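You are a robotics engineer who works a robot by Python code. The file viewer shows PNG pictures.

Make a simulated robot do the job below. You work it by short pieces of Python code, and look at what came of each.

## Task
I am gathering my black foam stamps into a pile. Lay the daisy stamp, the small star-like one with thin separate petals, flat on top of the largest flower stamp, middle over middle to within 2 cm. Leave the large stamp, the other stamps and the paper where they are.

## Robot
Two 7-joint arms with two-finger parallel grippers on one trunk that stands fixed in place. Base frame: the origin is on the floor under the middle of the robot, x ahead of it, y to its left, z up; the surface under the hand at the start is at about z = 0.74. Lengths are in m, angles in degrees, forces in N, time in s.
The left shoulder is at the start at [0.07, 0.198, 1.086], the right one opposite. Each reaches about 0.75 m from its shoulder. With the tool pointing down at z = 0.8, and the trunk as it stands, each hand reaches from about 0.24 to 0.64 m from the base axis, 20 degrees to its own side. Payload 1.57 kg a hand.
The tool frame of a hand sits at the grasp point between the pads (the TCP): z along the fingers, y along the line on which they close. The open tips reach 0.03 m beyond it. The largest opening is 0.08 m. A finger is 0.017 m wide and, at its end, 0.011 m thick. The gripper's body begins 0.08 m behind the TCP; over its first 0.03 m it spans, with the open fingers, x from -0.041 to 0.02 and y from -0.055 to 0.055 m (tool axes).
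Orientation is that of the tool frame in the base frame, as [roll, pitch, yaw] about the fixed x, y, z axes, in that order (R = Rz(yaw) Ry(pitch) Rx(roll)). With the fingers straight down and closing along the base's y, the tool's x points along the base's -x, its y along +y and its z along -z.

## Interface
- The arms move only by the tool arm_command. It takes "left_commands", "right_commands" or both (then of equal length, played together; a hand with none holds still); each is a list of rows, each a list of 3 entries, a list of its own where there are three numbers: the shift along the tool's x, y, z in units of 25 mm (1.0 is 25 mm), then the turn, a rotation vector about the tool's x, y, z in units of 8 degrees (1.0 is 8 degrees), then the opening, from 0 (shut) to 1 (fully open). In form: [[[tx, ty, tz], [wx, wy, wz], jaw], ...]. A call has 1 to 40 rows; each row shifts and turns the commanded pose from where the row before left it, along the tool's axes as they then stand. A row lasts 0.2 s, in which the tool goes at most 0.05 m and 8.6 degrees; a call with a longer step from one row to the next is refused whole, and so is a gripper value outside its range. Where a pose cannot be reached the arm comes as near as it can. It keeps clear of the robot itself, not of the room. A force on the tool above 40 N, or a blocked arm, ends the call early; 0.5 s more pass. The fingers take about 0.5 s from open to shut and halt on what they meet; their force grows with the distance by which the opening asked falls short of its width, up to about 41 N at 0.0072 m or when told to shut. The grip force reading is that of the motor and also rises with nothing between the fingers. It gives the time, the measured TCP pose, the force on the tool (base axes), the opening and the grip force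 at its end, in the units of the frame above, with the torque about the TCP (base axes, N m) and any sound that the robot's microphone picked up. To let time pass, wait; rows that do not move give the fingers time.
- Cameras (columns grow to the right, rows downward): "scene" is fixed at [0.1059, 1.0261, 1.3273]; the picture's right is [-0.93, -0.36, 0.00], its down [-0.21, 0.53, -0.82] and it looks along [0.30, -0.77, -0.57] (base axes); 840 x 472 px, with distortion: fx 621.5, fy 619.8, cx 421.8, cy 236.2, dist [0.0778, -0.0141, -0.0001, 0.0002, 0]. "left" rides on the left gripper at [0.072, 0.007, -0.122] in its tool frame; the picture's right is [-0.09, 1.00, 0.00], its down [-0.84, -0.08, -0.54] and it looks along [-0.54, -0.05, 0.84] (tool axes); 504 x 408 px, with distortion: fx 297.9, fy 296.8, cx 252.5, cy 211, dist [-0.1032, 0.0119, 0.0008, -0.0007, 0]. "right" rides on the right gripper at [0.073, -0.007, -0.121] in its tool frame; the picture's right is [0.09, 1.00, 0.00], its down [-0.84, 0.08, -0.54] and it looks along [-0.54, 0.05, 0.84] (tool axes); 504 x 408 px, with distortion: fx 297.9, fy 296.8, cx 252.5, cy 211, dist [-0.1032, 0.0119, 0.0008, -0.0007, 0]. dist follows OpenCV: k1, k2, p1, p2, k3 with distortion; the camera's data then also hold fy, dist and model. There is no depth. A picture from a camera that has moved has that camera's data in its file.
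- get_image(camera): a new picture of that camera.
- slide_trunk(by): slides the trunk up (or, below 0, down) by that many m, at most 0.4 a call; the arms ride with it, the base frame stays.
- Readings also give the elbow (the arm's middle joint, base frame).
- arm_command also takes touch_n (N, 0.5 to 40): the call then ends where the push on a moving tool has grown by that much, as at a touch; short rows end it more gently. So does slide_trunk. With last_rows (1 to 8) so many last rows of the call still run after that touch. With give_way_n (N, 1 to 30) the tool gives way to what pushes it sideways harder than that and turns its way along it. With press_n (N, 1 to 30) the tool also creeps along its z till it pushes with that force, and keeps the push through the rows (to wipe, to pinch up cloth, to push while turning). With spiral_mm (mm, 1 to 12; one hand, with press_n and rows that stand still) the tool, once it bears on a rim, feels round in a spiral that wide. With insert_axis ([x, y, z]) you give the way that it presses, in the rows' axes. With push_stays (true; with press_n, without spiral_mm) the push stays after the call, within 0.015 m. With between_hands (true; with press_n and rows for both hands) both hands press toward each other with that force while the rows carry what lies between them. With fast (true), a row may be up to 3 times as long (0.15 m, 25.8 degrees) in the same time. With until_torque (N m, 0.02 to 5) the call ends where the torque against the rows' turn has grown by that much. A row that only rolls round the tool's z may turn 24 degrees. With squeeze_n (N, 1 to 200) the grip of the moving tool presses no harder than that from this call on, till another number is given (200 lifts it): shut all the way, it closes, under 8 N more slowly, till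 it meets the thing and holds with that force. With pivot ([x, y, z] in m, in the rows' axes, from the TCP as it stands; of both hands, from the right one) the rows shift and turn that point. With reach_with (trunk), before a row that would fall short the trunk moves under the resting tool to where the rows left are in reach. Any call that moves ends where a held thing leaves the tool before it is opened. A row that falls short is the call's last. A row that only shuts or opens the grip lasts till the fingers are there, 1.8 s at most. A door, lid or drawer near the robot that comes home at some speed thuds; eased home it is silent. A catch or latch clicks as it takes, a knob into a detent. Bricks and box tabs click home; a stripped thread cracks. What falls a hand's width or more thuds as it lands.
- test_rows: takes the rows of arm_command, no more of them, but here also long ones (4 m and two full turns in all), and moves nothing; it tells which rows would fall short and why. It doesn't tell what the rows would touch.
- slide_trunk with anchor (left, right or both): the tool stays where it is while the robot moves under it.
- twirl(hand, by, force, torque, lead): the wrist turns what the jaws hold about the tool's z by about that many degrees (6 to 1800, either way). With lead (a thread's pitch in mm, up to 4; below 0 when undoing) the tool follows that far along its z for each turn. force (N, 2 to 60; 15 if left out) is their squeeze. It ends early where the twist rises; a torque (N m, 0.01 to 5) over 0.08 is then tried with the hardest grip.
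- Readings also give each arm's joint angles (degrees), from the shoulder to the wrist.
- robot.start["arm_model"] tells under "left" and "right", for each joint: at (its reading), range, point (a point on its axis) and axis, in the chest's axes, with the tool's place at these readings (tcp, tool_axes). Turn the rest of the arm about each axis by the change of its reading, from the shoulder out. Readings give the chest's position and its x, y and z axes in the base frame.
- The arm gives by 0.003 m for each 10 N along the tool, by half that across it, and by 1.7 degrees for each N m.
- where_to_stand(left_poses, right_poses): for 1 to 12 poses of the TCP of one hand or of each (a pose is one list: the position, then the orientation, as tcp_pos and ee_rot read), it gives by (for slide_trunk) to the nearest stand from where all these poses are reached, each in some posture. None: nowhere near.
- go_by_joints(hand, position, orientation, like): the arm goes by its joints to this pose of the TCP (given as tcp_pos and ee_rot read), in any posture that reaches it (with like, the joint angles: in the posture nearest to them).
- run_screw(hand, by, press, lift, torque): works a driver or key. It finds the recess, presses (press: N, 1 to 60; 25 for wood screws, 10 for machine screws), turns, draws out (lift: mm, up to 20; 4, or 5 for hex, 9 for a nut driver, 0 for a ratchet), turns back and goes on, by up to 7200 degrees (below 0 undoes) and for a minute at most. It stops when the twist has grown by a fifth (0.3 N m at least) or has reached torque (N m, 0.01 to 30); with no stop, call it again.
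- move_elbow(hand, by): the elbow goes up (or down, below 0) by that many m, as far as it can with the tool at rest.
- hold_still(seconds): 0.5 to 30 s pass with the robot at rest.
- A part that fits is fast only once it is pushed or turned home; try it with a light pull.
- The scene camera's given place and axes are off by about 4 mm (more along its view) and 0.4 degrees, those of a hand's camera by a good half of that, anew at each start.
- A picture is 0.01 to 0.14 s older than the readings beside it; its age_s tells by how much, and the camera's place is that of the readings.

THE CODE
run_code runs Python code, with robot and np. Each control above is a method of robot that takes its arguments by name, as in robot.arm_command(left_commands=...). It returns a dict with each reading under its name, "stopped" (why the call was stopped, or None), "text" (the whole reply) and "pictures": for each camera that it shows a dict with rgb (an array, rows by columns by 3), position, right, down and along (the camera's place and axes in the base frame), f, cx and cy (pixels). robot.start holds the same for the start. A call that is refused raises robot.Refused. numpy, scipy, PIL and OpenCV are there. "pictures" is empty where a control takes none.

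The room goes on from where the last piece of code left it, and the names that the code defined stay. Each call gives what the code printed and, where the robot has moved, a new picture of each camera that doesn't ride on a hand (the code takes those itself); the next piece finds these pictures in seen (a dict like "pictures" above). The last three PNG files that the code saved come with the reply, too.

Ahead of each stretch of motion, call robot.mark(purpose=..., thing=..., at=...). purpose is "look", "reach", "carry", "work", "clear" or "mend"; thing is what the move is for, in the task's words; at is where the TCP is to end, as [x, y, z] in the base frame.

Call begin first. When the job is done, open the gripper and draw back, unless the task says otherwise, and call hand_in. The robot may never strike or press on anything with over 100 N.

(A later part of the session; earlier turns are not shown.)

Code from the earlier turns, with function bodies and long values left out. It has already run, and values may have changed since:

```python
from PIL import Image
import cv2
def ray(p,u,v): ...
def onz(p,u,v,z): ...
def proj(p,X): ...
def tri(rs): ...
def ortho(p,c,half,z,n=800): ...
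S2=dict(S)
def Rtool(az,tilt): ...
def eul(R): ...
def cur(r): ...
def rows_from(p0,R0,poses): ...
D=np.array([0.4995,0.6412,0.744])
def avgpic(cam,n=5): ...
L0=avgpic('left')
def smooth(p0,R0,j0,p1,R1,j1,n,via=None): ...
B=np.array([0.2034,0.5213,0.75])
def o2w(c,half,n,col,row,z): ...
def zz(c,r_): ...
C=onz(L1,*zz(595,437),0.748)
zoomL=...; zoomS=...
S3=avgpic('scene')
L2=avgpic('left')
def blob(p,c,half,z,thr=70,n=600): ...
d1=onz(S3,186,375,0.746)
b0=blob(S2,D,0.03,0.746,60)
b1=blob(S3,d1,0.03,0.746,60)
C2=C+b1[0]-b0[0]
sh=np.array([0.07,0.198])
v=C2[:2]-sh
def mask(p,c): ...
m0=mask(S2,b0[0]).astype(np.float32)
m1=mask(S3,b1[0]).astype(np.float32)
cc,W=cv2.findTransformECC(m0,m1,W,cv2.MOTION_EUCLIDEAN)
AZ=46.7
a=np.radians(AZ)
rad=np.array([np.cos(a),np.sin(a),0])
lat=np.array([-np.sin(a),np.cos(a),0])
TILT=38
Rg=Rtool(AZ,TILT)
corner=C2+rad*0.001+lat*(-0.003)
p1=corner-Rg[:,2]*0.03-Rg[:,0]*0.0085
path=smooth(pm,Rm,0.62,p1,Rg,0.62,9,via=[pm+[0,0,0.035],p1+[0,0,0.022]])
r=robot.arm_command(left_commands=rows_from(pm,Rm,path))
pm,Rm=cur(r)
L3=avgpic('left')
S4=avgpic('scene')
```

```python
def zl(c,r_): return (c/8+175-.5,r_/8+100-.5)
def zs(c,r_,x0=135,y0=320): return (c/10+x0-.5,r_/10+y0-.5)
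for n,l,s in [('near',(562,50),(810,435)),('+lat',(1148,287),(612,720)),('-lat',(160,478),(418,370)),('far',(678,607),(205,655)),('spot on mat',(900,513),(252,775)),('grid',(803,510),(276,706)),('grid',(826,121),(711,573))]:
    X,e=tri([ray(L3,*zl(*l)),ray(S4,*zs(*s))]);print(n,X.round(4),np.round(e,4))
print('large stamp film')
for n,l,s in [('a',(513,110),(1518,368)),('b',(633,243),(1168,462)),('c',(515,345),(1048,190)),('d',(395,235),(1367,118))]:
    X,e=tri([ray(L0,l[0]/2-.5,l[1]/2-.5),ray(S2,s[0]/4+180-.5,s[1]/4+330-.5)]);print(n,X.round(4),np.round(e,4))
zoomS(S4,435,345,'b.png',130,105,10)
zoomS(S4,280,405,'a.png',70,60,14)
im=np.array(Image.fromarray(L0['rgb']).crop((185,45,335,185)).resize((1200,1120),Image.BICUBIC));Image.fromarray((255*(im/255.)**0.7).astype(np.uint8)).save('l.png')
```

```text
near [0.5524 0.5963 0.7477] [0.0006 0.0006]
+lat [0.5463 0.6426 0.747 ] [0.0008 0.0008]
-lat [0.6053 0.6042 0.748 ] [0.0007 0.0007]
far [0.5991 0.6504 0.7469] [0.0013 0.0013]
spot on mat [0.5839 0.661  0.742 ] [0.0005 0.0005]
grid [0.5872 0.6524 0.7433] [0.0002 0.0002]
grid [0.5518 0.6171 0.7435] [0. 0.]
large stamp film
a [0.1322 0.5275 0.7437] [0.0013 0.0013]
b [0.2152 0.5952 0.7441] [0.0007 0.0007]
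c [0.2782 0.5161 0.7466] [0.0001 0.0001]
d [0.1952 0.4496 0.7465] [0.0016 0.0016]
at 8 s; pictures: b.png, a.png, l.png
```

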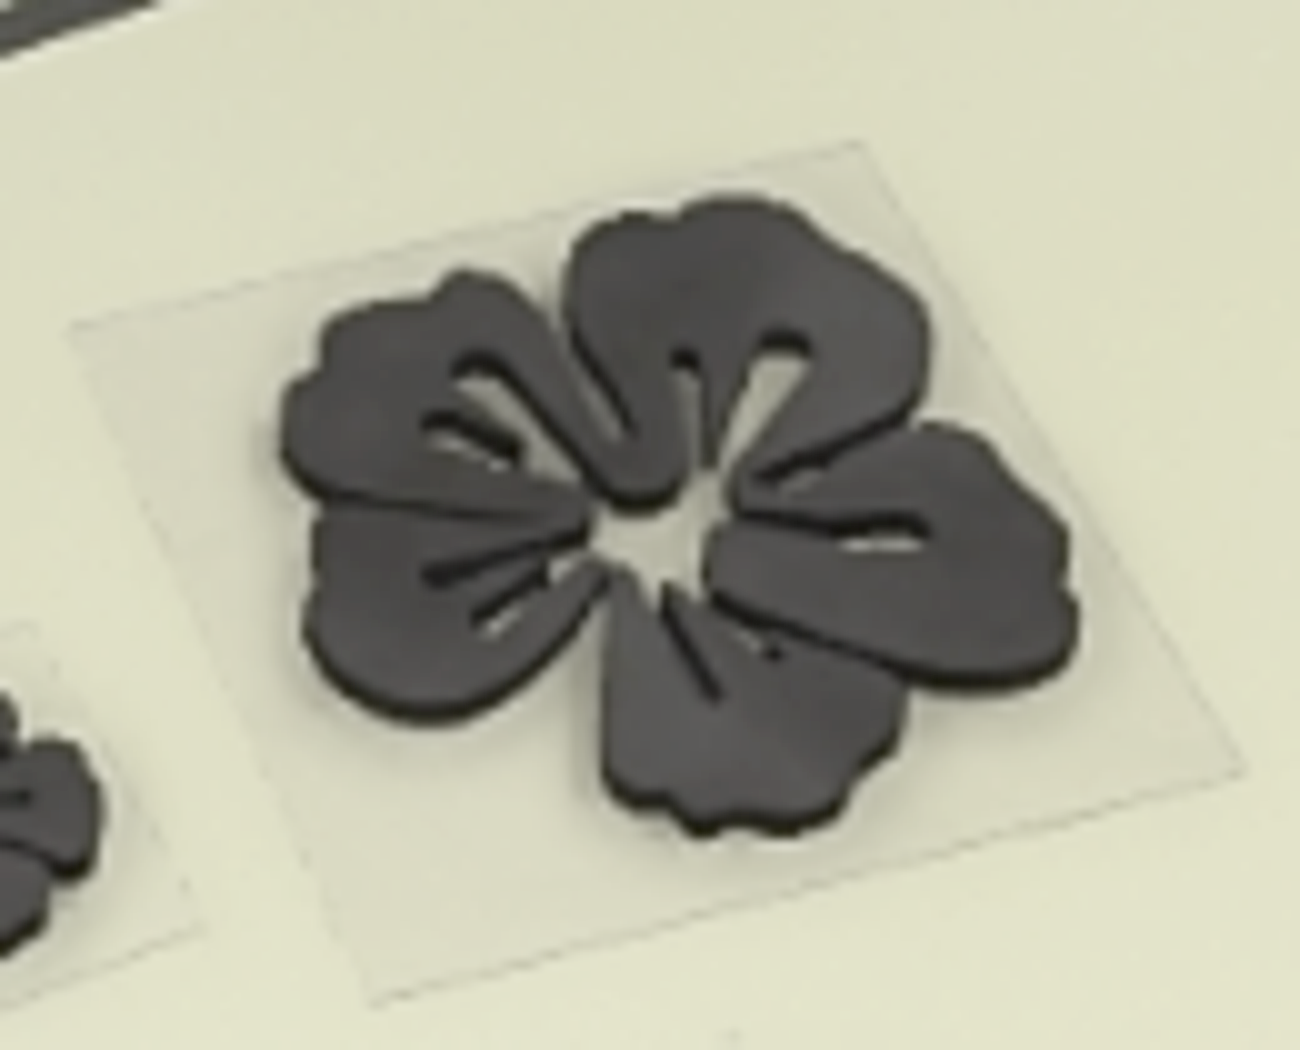

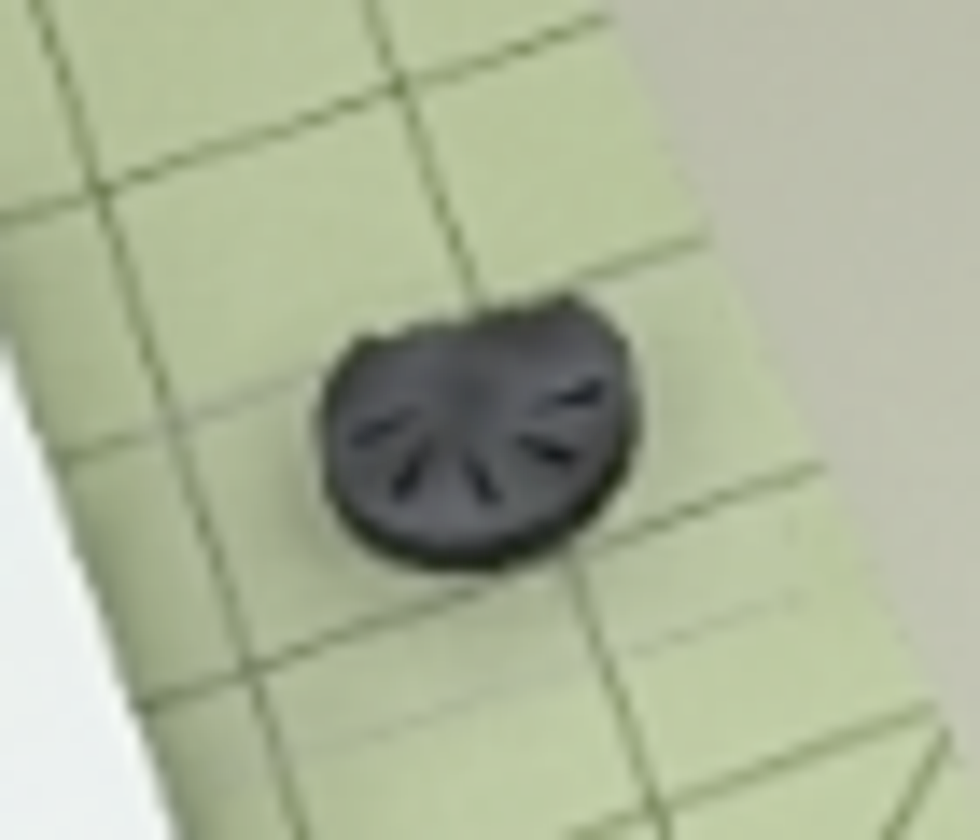

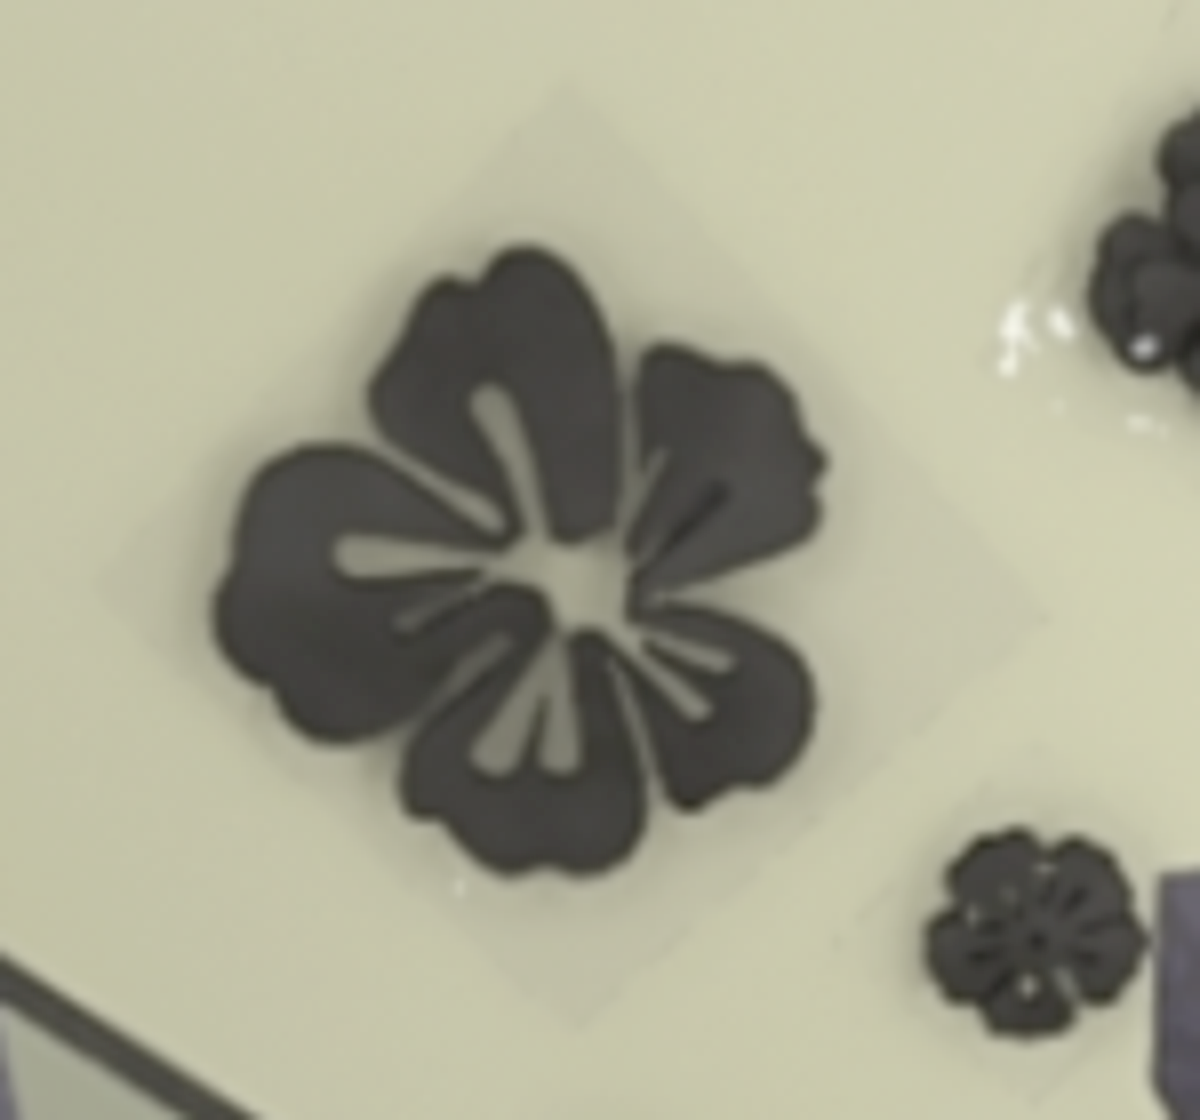

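```python
F=np.array([onz(L3,*zl(*q),0.7475) for q in [(562,50),(1148,287),(678,607),(160,478)]]);print(F.round(4))
Cf=F.mean(0);e=(F[3]-F[0])+(F[2]-F[1]);e2=(F[1]-F[0])+(F[2]-F[3])
print(Cf,np.degrees(np.arctan2(e[1],e[0])),np.degrees(np.arctan2(e2[1],e2[0])),np.linalg.norm(e)/2,np.linalg.norm(e2)/2)
print('table edge',onz(S4,560,262,0.74),onz(S4,700,410,0.74))
for az in [8.5,11]:
  for tilt in [42,45,48,50,52,55]:
    R=Rtool(az,tilt); p=np.array([*Cf[:2],0.743])-R[:,1]*0.0028-R[:,2]*0.03-R[:,0]*0.0085
    w=robot.where_to_stand(left_poses=[list(p)+list(eul(R))])
    path=smooth(pm,Rm,0.62,p+[0,0,0.012],R,0.8,8,via=[(pm+p)/2+[0,0,0.02]])
    t=robot.test_rows(left_commands=rows_from(pm,Rm,path+[(p,R,0.8)]))
    print(az,tilt,p.round(3),'cam',(p+R@[0.072,0.007,-0.122]).round(3),w['text'],'|',t['text'])
```

```text
[[0.5534 0.5968 0.7475]
 [0.5469 0.6426 0.7475]
 [0.6004 0.6506 0.7475]
 [0.6072 0.6049 0.7475]]
[0.57698352 0.62372206 0.7475    ] 8.559619949586397 98.28488904932688 0.05424518660253646 0.04621585313763274
table edge [0.18810866 0.21666949 0.74      ] [-0.01746221  0.44614244  0.74      ]
8.5 42 [0.564 0.619 0.771] cam [0.429 0.606 0.813] by: None | left hand would fall short: row 9 (row 9: joint 3 at its end (1 is at the shoulder); short by 0.012 m and 0.0 degrees; the last pose is in reach with the trunk moved by -0.05 m; with reach_with the robot looks for a place from which the rows are in reach)
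8.5 45 [0.562 0.619 0.77 ] cam [0.426 0.605 0.806] by: None | every row is in reach
8.5 48 [0.561 0.618 0.769] cam [0.423 0.605 0.798] by: -0.2 | every row is in reach
8.5 50 [0.56  0.618 0.769] cam [0.421 0.605 0.792] by: -0.2 | every row is in reach
8.5 52 [0.559 0.618 0.768] cam [0.419 0.604 0.787] by: -0.2 | every row is in reach
8.5 55 [0.558 0.618 0.767] cam [0.417 0.604 0.778] by: -0.2 | every row is in reach
11 42 [0.564 0.618 0.771] cam [0.43  0.599 0.813] by: None | every row is in reach
11 45 [0.563 0.618 0.77 ] cam [0.427 0.599 0.806] by: None | every row is in reach
11 48 [0.561 0.618 0.769] cam [0.424 0.598 0.798] by: -0.2 | every row is in reach
11 50 [0.56  0.618 0.769] cam [0.422 0.598 0.792] by: -0.2 | every row is in reach
11 52 [0.559 0.617 0.768] cam [0.42  0.598 0.787] by: -0.2 | every row is in reach
11 55 [0.558 0.617 0.767] cam [0.418 0.597 0.778] by: -0.2 | every row is in reach
at 8 s; pictures: scene
```

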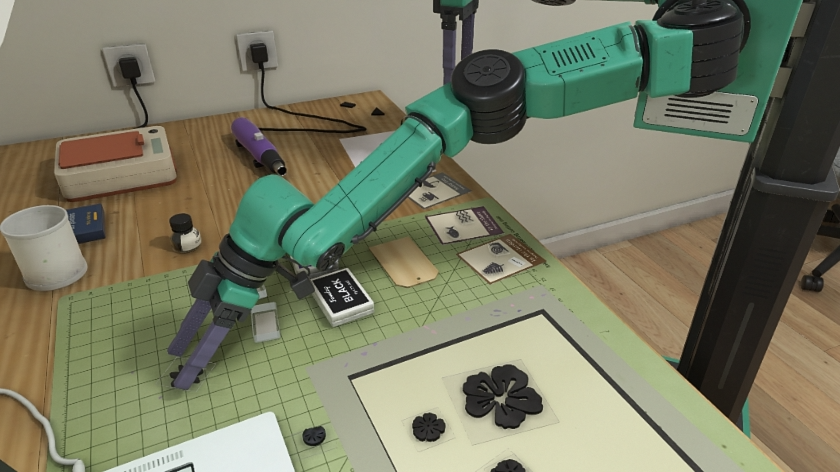

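```python
AZ=8.5;TILT=46;a=np.radians(AZ);rad=np.array([np.cos(a),np.sin(a),0]);lat=np.array([-np.sin(a),np.cos(a),0])
Rg=Rtool(AZ,TILT)
# the hand camera sees things 2.8 mm toward tool +y of where the fingers' frame has them
Ct=Cf-Rm[:,1]*0.0028
corner=Ct.copy();corner[2]=0.7525
p1=corner-Rg[:,2]*0.03-Rg[:,0]*0.0085
path=smooth(pm,Rm,0.62,p1,Rg,0.8,9,via=[(pm+p1)/2+[0,0,0.010]])
pg=p1-[0,0,0.011]
print(p1,robot.test_rows(left_commands=rows_from(pm,Rm,path+[(pg+rad*0.003+lat*0.003,Rg,0.8)]))['text'])
for az in [-5,8.5,20,30,40]:
    Rp=Rtool(az,TILT);pp=B-Rp[:,2]*0.03-Rp[:,0]*0.0085-[0,0,0.003]
    path2=smooth(pg,Rg,0,pp,Rp,0,15,via=[pg+[0,0,0.07],pp+[0,0,0.07]])
    print('  ',az,robot.test_rows(left_commands=rows_from(pm,Rm,path+[(pg,Rg,0.7)]+path2))['text'],robot.where_to_stand(left_poses=[list(pp)+list(eul(Rp))])['text'])
```

```text
[0.5635158  0.61948259 0.77945414] left hand would fall short: row 10 (row 10: the arm is stretched; short by 0.009 m and 0.0 degrees; the last pose is in reach with the trunk moved by -0.05 m; with reach_with the robot looks for a place from which the rows are in reach)
   -5 every row is in reach by: 0.0
   8.5 every row is in reach by: 0.0
   20 every row is in reach by: 0.0
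   30 every row is in reach by: 0.0
   40 every row is in reach by: 0.0
at 8 s; pictures: scene
```

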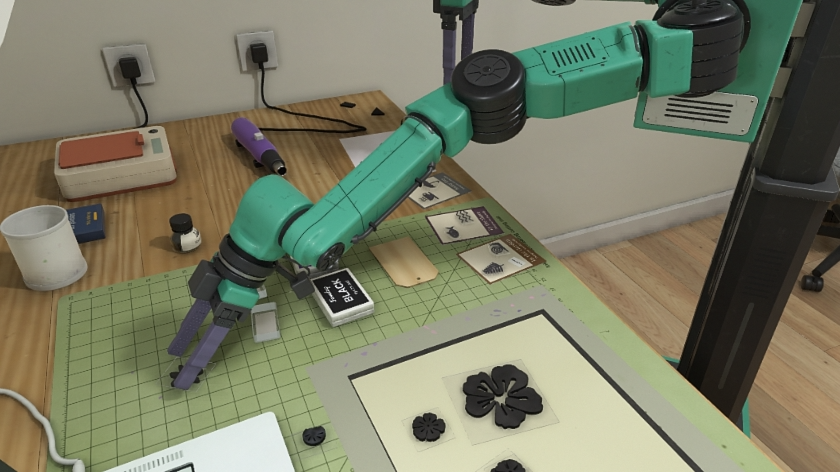

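```python
TILT=49;Rg=Rtool(AZ,TILT)
corner=Ct-rad*0.0005;corner[2]=0.7535
p1=corner-Rg[:,2]*0.03-Rg[:,0]*0.0085
off=np.array([0.0085,0,0.03])
def cpath(pa,Ra,ja,pb,Rb,jb,n,via=None):
    return [(c-R@off,R,j) for c,R,j in smooth(pa+Ra@off,Ra,ja,pb+Rb@off,Rb,jb,n,via)]
path=cpath(pm,Rm,0.62,p1,Rg,0.8,9,via=[corner+[0,0,0.014]])
t=robot.test_rows(left_commands=rows_from(pm,Rm,path+[(p1-[0,0,0.013]+rad*0.003+lat*0.003,Rg,0.8)]))['text'];print(t)
if t.startswith('every'):
    robot.mark(purpose='reach',thing='daisy stamp',at=(p1-[0,0,0.01]).tolist())
    r=robot.arm_command(left_commands=rows_from(pm,Rm,path));print(p1,r['text'])
    pm,Rm=cur(r)
    L4=avgpic('left');S5=avgpic('scene');zoomL(L4);zoomS(S5,135,320)
    Image.fromarray(ortho(L4,Cf,0.06,0.7475,720)).save('a.png')
```

```text
every row is in reach
[0.56164737 0.61920335 0.7795968 ] clock: 10.6
left_tcp_pos: [0.5585, 0.62, 0.7772]
left_ee_rot: [-180.0, 49.2, -171.4]
left_force: [0.4, 0.4, 0.1]
left_moment: [0.01, -0.01, -0.01]
left_gripper_width: 0.064
left_finger_force: 0.1
left_joint angles: [69.9, 32.9, 126.3, 34.4, 137.4, 51.2, 84.3]
left_elbow: [0.2491, 0.3535, 1.0035]
right_tcp_pos: [0.4245, 0.0393, 0.9784]
right_ee_rot: [-179.9, -0.1, 180.0]
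right_force: [0.6, -0.9, 0.5]
right_moment: [0.0, -0.02, 0.01]
right_gripper_width: 0.0802
right_finger_force: 0.1
right_joint angles: [83.8, 9.5, -64.4, 97.8, 86.9, -115.1, 86.3]
right_elbow: [0.3209, -0.2161, 1.0706]
left joints allow a turn about the tool's z of: [270.0, -90.0]
trunk travel left (down, up): [-0.659, 0.281]
chest position: [0.0029, 0.0014, 1.0857]
chest axes: [[1.0, 0.0, -0.003], [0.0, 1.0, -0.0015], [0.003, 0.0015, 1.0]]
at 11 s; pictures: scene, l.png, b.png, a.png
```

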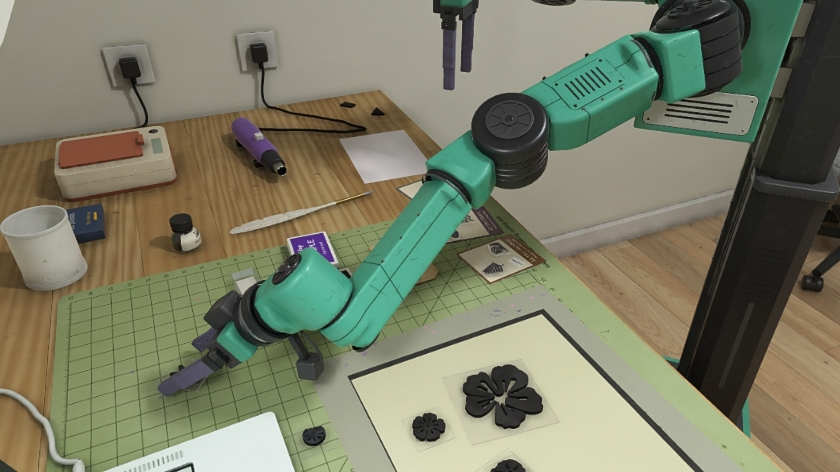

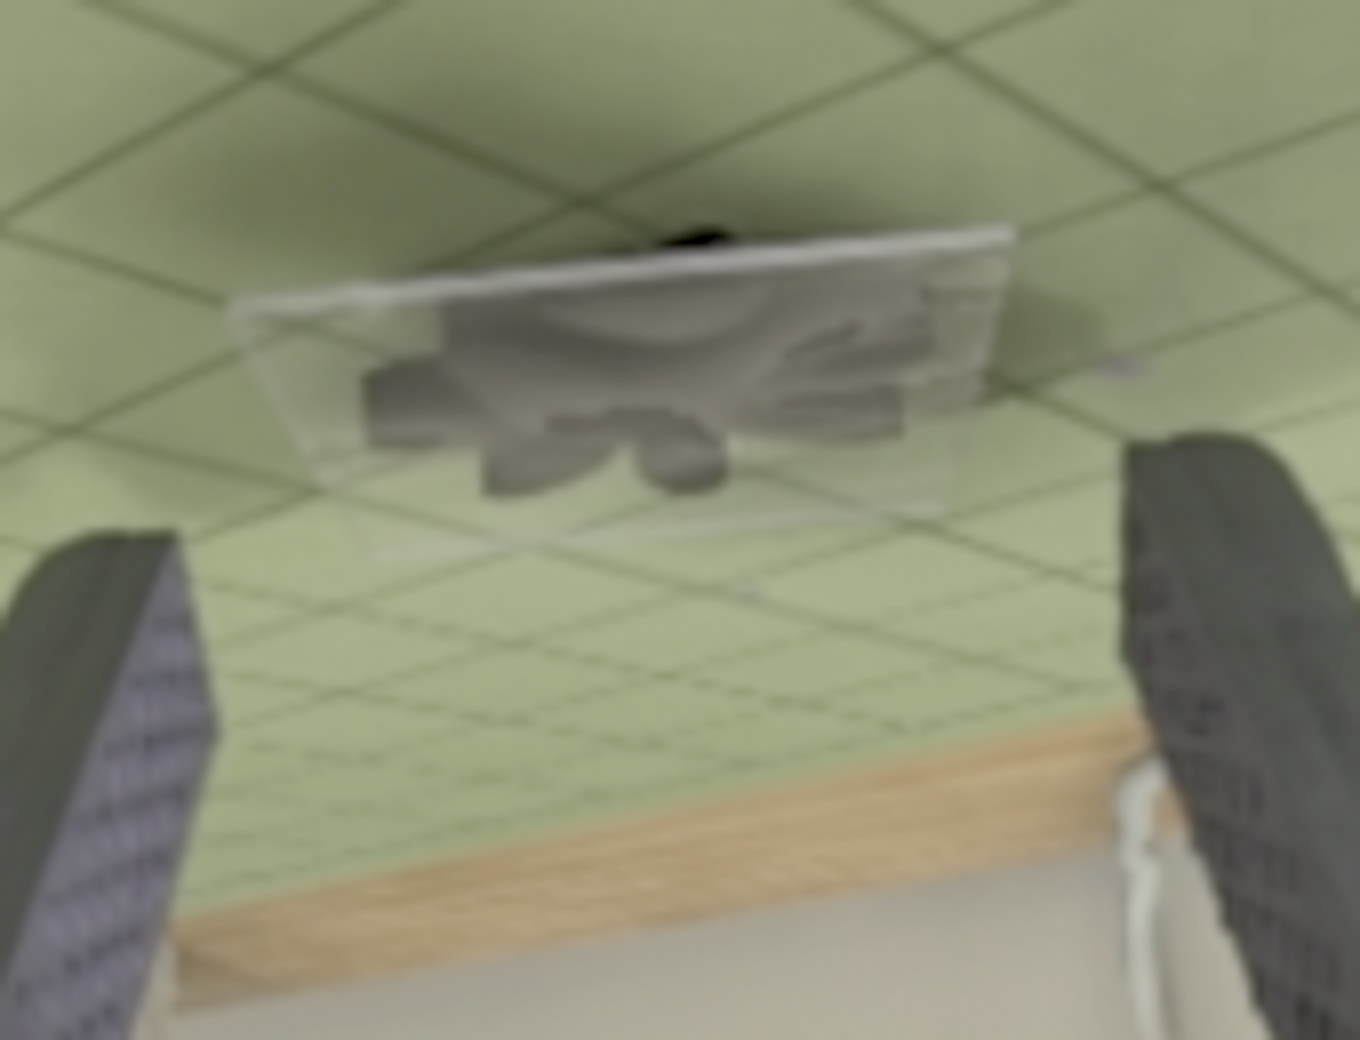

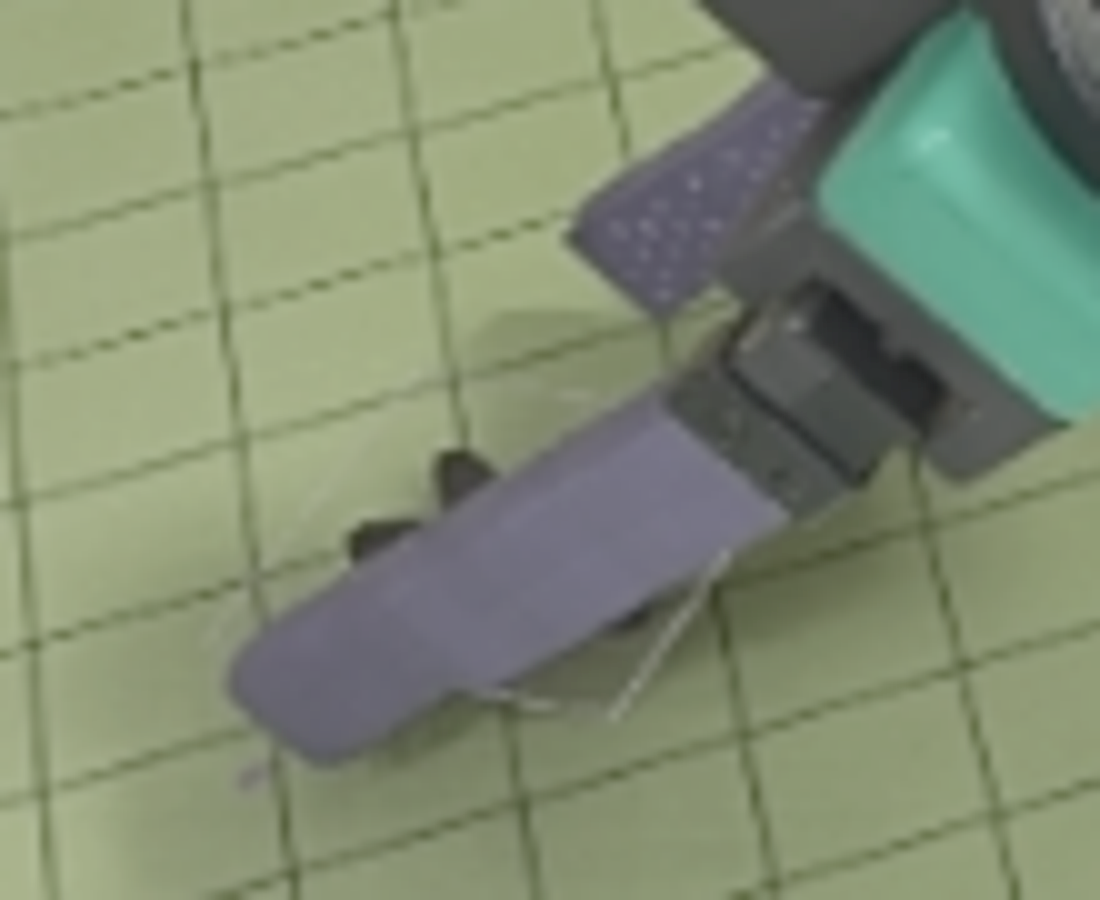

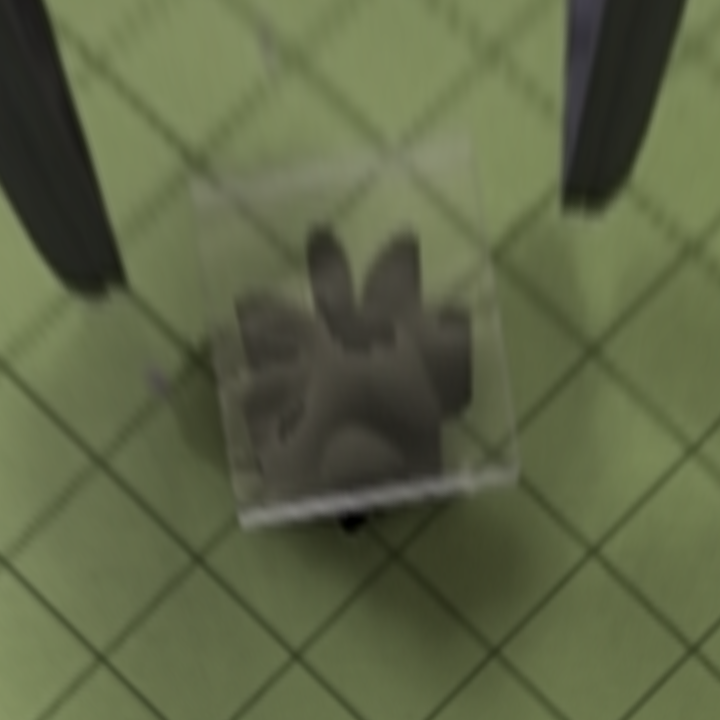

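```python
dz=np.cumsum([1.5,2,2,1.2,0.8,0.7,0.6,0.6,0.6,0.6,0.6,0.6,0.6])/1000
path=[(pm+rad*0.0027*min(1,(i+1)/3)-[0,0,d],Rm,0.8) for i,d in enumerate(dz)]
robot.mark(purpose='reach',thing='daisy stamp',at=(pm+rad*0.0027-[0,0,0.009]).tolist())
r=robot.arm_command(left_commands=rows_from(pm,Rm,path),touch_n=2.0);print(r['text'])
pm,Rm=cur(r);print('corner',pm+Rm@off)
L5=avgpic('left');S5=avgpic('scene');zoomL(L5);zoomS(S5,135,320)
```

```text
clock: 13.3
left_tcp_pos: [0.5619, 0.6211, 0.7676]
left_ee_rot: [-180.0, 49.2, -171.3]
left_force: [0.2, -0.5, 0.3]
left_moment: [0.03, 0.03, 0.02]
left_gripper_width: 0.064
left_finger_force: 0.1
left_joint angles: [64.6, 39.1, 134.7, 20.8, 129.6, 45.7, 88.5]
left_elbow: [0.2282, 0.3722, 0.9926]
right_tcp_pos: [0.4243, 0.0396, 0.9785]
right_ee_rot: [-179.9, -0.1, -179.9]
right_force: [0.6, -0.7, 0.3]
right_moment: [0.01, -0.05, -0.01]
right_gripper_width: 0.0802
right_finger_force: 0.1
right_joint angles: [83.9, 9.4, -64.4, 97.8, 86.9, -115.1, 86.2]
right_elbow: [0.3209, -0.2161, 1.0706]
left joints allow a turn about the tool's z of: [260.0, -90.0]
trunk travel left (down, up): [-0.659, 0.281]
chest position: [0.0027, 0.0016, 1.0856]
chest axes: [[1.0, 0.0, -0.0027], [0.0, 1.0, -0.0016], [0.0027, 0.0016, 1.0]]
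stopped in row 11 (left hand): the force on the tool changed by as much as was asked; the commanded pose now lies on the row's line, as far along as the tool got
corner [0.57885838 0.623695   0.74156292]
at 13 s; pictures: scene, l.png, b.png
```

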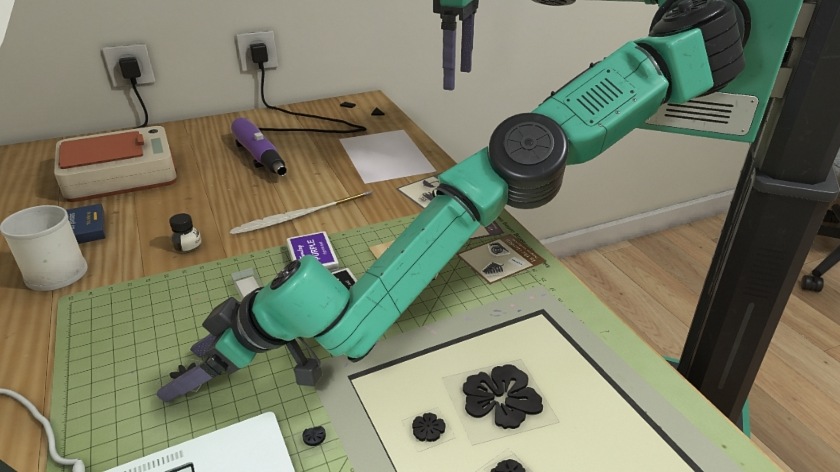

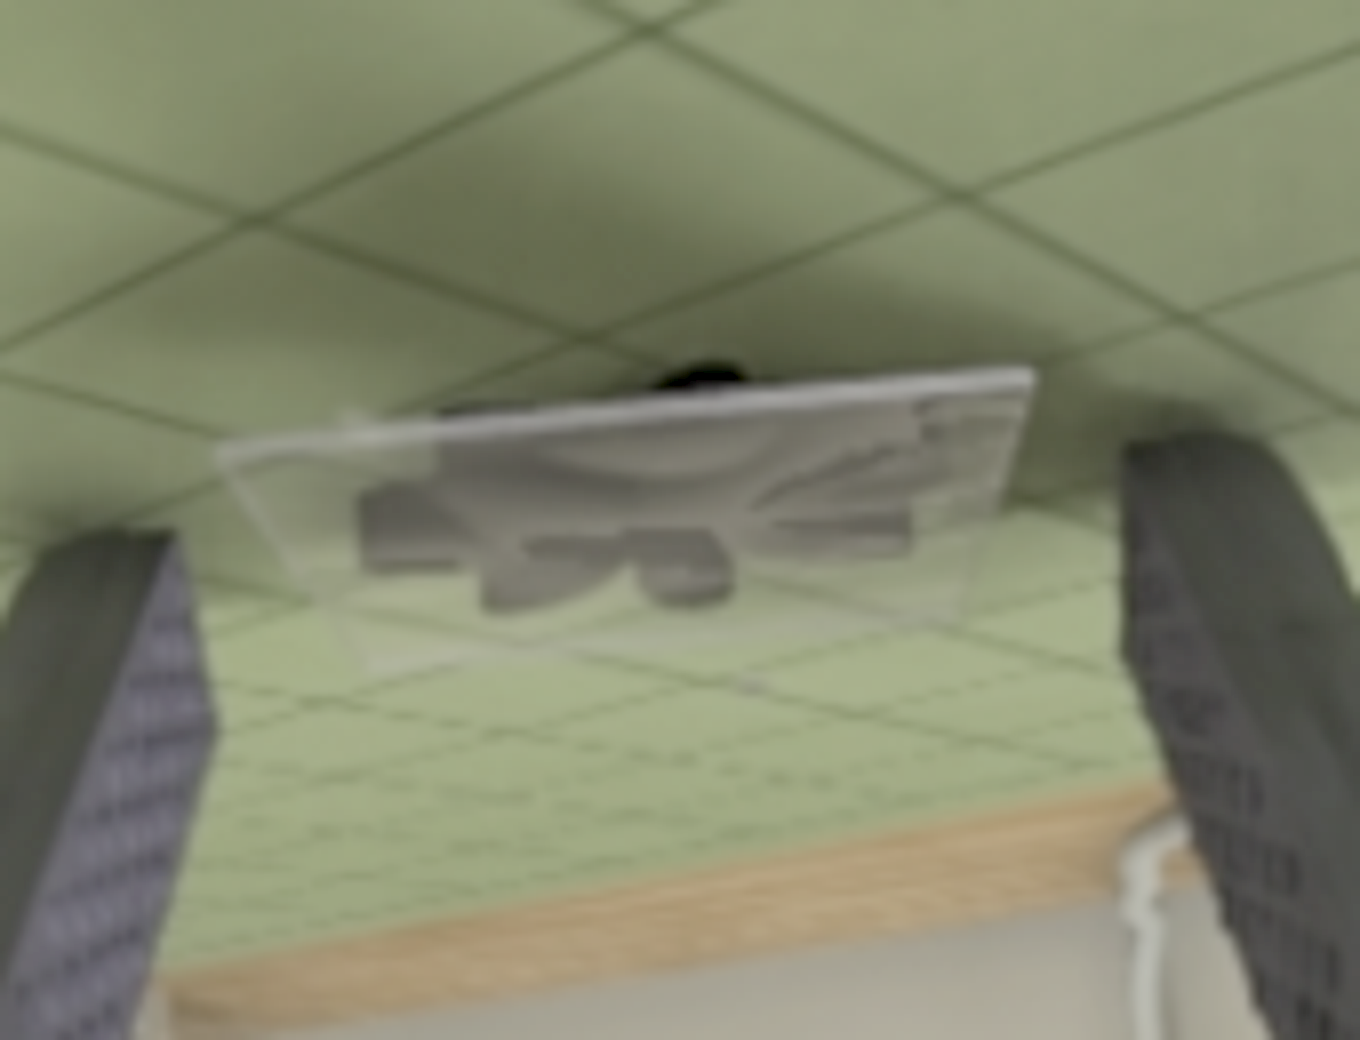

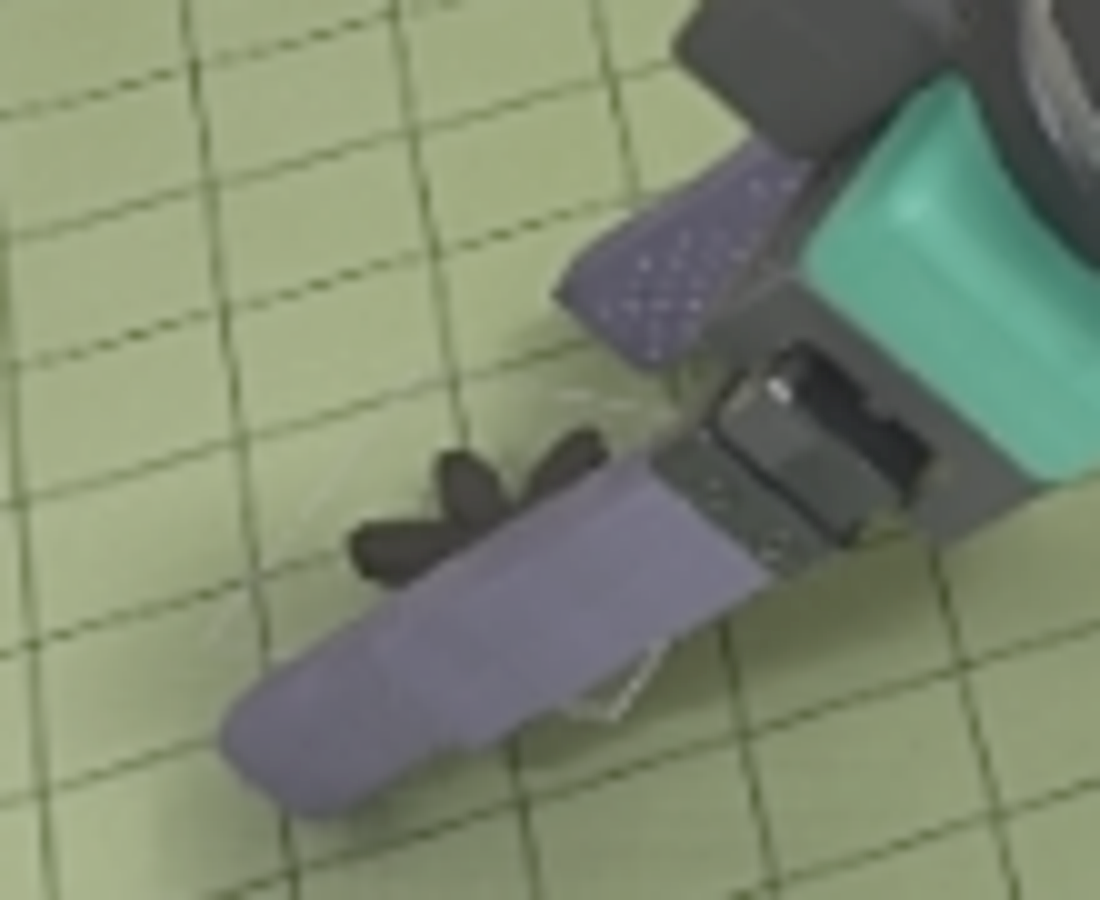

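```python
robot.mark(purpose='reach',thing='daisy stamp',at=(pm+[0,0,0.0004]).tolist())
q=pm+[0,0,0.0004]
r=robot.arm_command(left_commands=rows_from(pm,Rm,[(q,Rm,0.68),(q,Rm,0.0)]),squeeze_n=6);print(r['text'])
pm,Rm=cur(r);print('corner',pm+Rm@off)
L6=avgpic('left');S6=avgpic('scene');zoomL(L6);zoomS(S6,135,320)
```

```text
clock: 16.0
left_tcp_pos: [0.5613, 0.6197, 0.7697]
left_ee_rot: [179.9, 48.8, -171.3]
left_force: [-0.4, -0.5, 0.0]
left_moment: [0.02, -0.03, -0.03]
left_gripper_width: 0.0464
left_finger_force: 5.0
left_joint angles: [66.7, 37.5, 132.9, 24.8, 130.6, 47.0, 87.3]
left_elbow: [0.2314, 0.3666, 0.9939]
right_tcp_pos: [0.4243, 0.0396, 0.9785]
right_ee_rot: [-179.9, -0.1, -179.9]
right_force: [0.8, -0.4, 0.0]
right_moment: [0.0, -0.01, -0.02]
right_gripper_width: 0.0802
right_finger_force: 0.0
right_joint angles: [83.9, 9.4, -64.4, 97.8, 87.0, -115.2, 86.3]
right_elbow: [0.3209, -0.2161, 1.0706]
left joints allow a turn about the tool's z of: [260.0, -90.0]
trunk travel left (down, up): [-0.659, 0.281]
chest position: [0.0022, 0.0017, 1.0858]
chest axes: [[1.0, 0.0, -0.0028], [0.0, 1.0, -0.0016], [0.0028, 0.0016, 1.0]]
corner [0.57807033 0.62231919 0.74354382]
at 16 s; pictures: scene, l.png, b.png
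```

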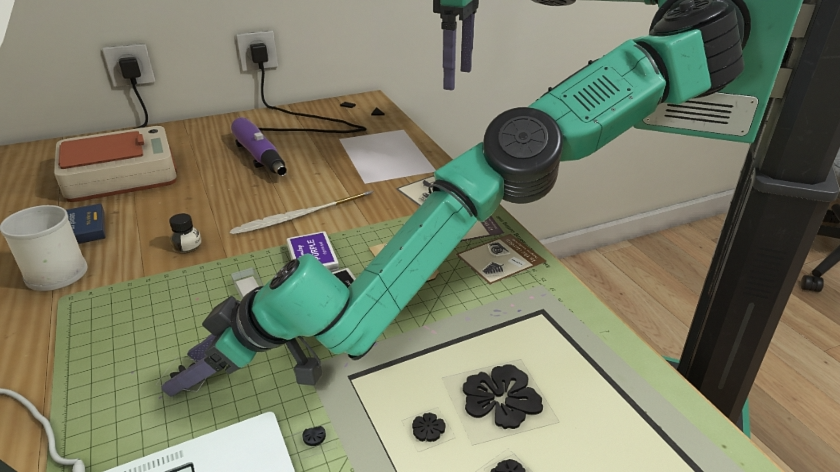

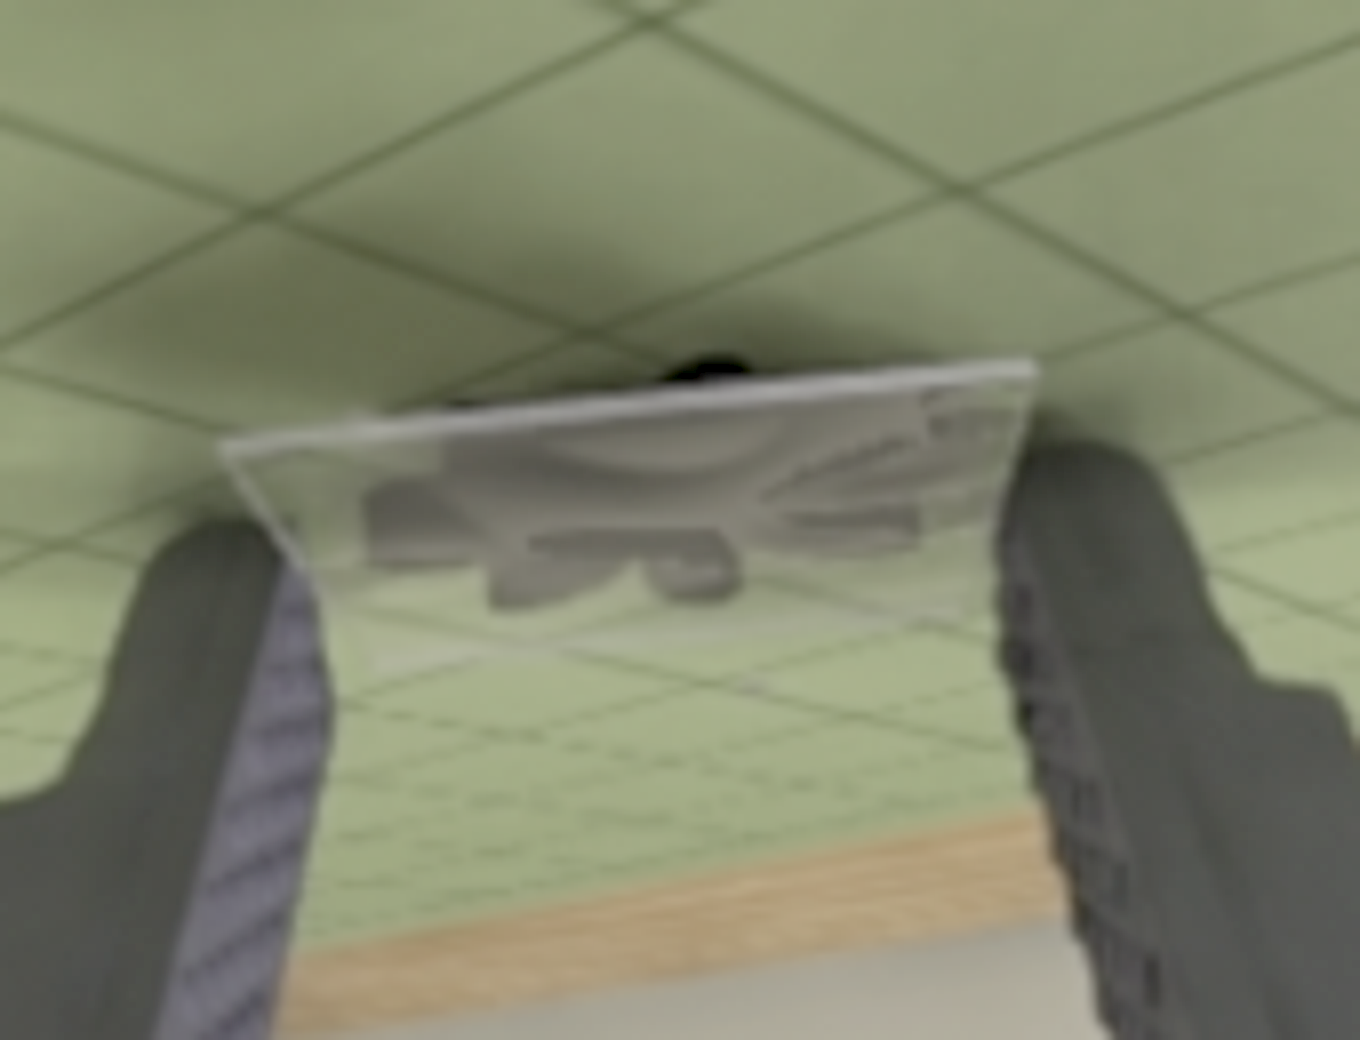

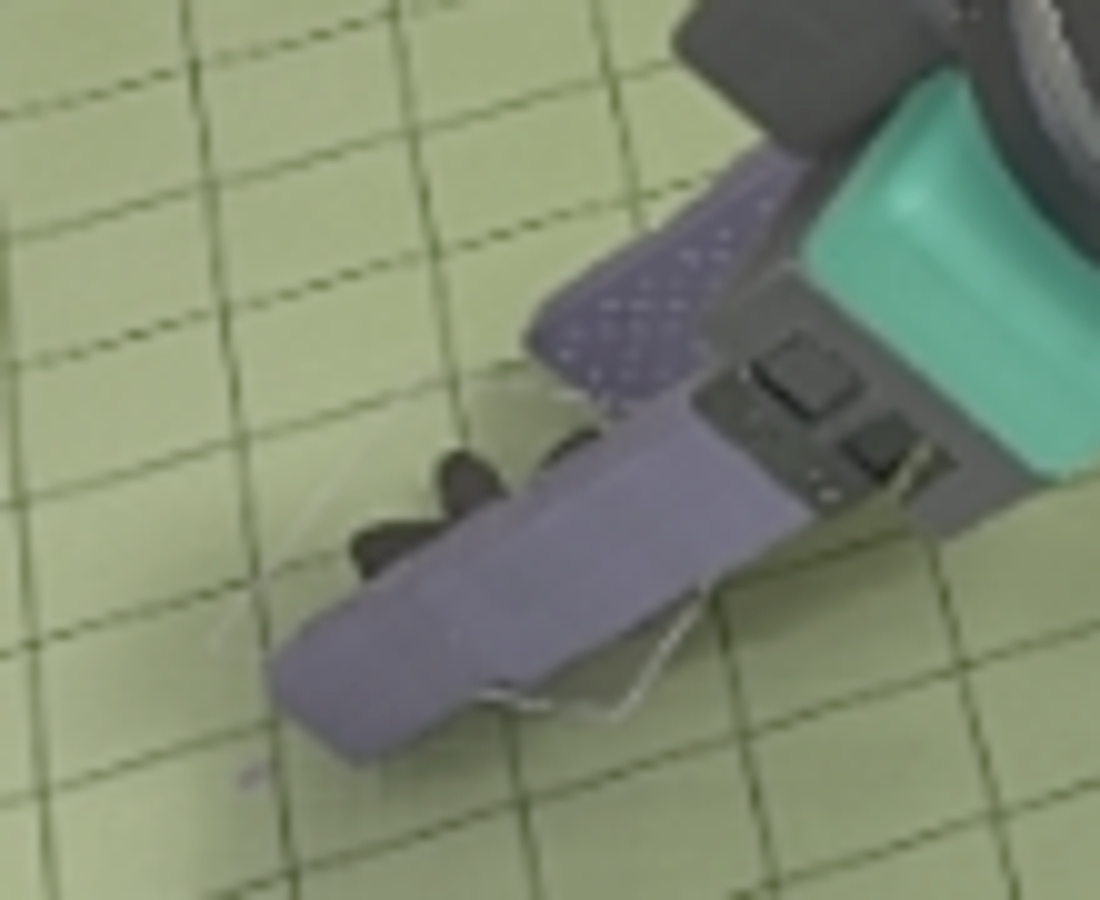

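```python
bl=blob(S6,B,0.062,0.748,75);bl0=blob(L0,B,0.062,0.748,75);print(bl,bl0)
Bc=np.array([0.204,0.520,0.768])
Rp=Rm.copy()
pp=Bc-Rp@off
path=smooth(pm,Rm,0,pp,Rp,0,19,via=[pm+[-0.005,0,0.075],pp+[0.01,0,0.05]])
rows=rows_from(pm,Rm,path);print([round(np.linalg.norm(x[0])*0.025,3) for x in rows])
t=robot.test_rows(left_commands=rows_from(pm,Rm,path+[(pp-[0,0,0.025],Rp,0)]))['text'];print(t)
if t.startswith('every'):
    robot.mark(purpose='carry',thing='daisy stamp',at=(pp-[0,0,0.019]).tolist())
    r=robot.arm_command(left_commands=rows);print(pp,r['text'])
    pm,Rm=cur(r);print('corner',pm+Rm@off)
    L7=avgpic('left');S7=avgpic('scene');zoomS(S7,435,335,'b.png',130,105,10)
    Image.fromarray(L7['rgb']).crop((110,50,400,250)).resize((1450,1000),Image.BICUBIC).save('l.png')
```

```text
(array([0.20171761, 0.51725599, 0.748     ]), np.int32(135189)) (array([0.2044701 , 0.51525901, 0.748     ]), np.int32(121308))
[np.float64(0.002), np.float64(0.005), np.float64(0.008), np.float64(0.012), np.float64(0.018), np.float64(0.025), np.float64(0.033), np.float64(0.04), np.float64(0.045), np.float64(0.047), np.float64(0.045), np.float64(0.04), np.float64(0.033), np.float64(0.025), np.float64(0.017), np.float64(0.01), np.float64(0.006), np.float64(0.003), np.float64(0.001)]
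every row is in reach
[0.18722967 0.51738081 0.79415618] clock: 20.7
left_tcp_pos: [0.1858, 0.5171, 0.793]
left_ee_rot: [179.9, 48.8, -171.3]
left_force: [-0.7, -0.3, -1.0]
left_moment: [0.02, -0.05, 0.03]
left_gripper_width: 0.0464
left_finger_force: 4.8
left_joint angles: [107.7, 43.7, 121.5, 126.9, 119.2, 95.6, 10.8]
left_elbow: [0.2305, 0.3884, 1.1226]
right_tcp_pos: [0.4242, 0.0396, 0.9785]
right_ee_rot: [-179.9, -0.1, 180.0]
right_force: [0.6, -0.6, -0.6]
right_moment: [0.03, 0.02, -0.01]
right_gripper_width: 0.0802
right_finger_force: 0.1
right_joint angles: [83.8, 9.4, -64.5, 97.6, 86.8, -115.0, 86.1]
right_elbow: [0.3179, -0.2133, 1.0712]
left joints allow a turn about the tool's z of: [190.0, -170.0]
trunk travel left (down, up): [-0.659, 0.281]
chest position: [0.0018, 0.0024, 1.0871]
chest axes: [[1.0, 0.0, -0.002], [0.0, 1.0, -0.0016], [0.002, 0.0016, 1.0]]
corner [0.20257033 0.51971919 0.76684382]
at 21 s; pictures: scene, b.png, l.png
```

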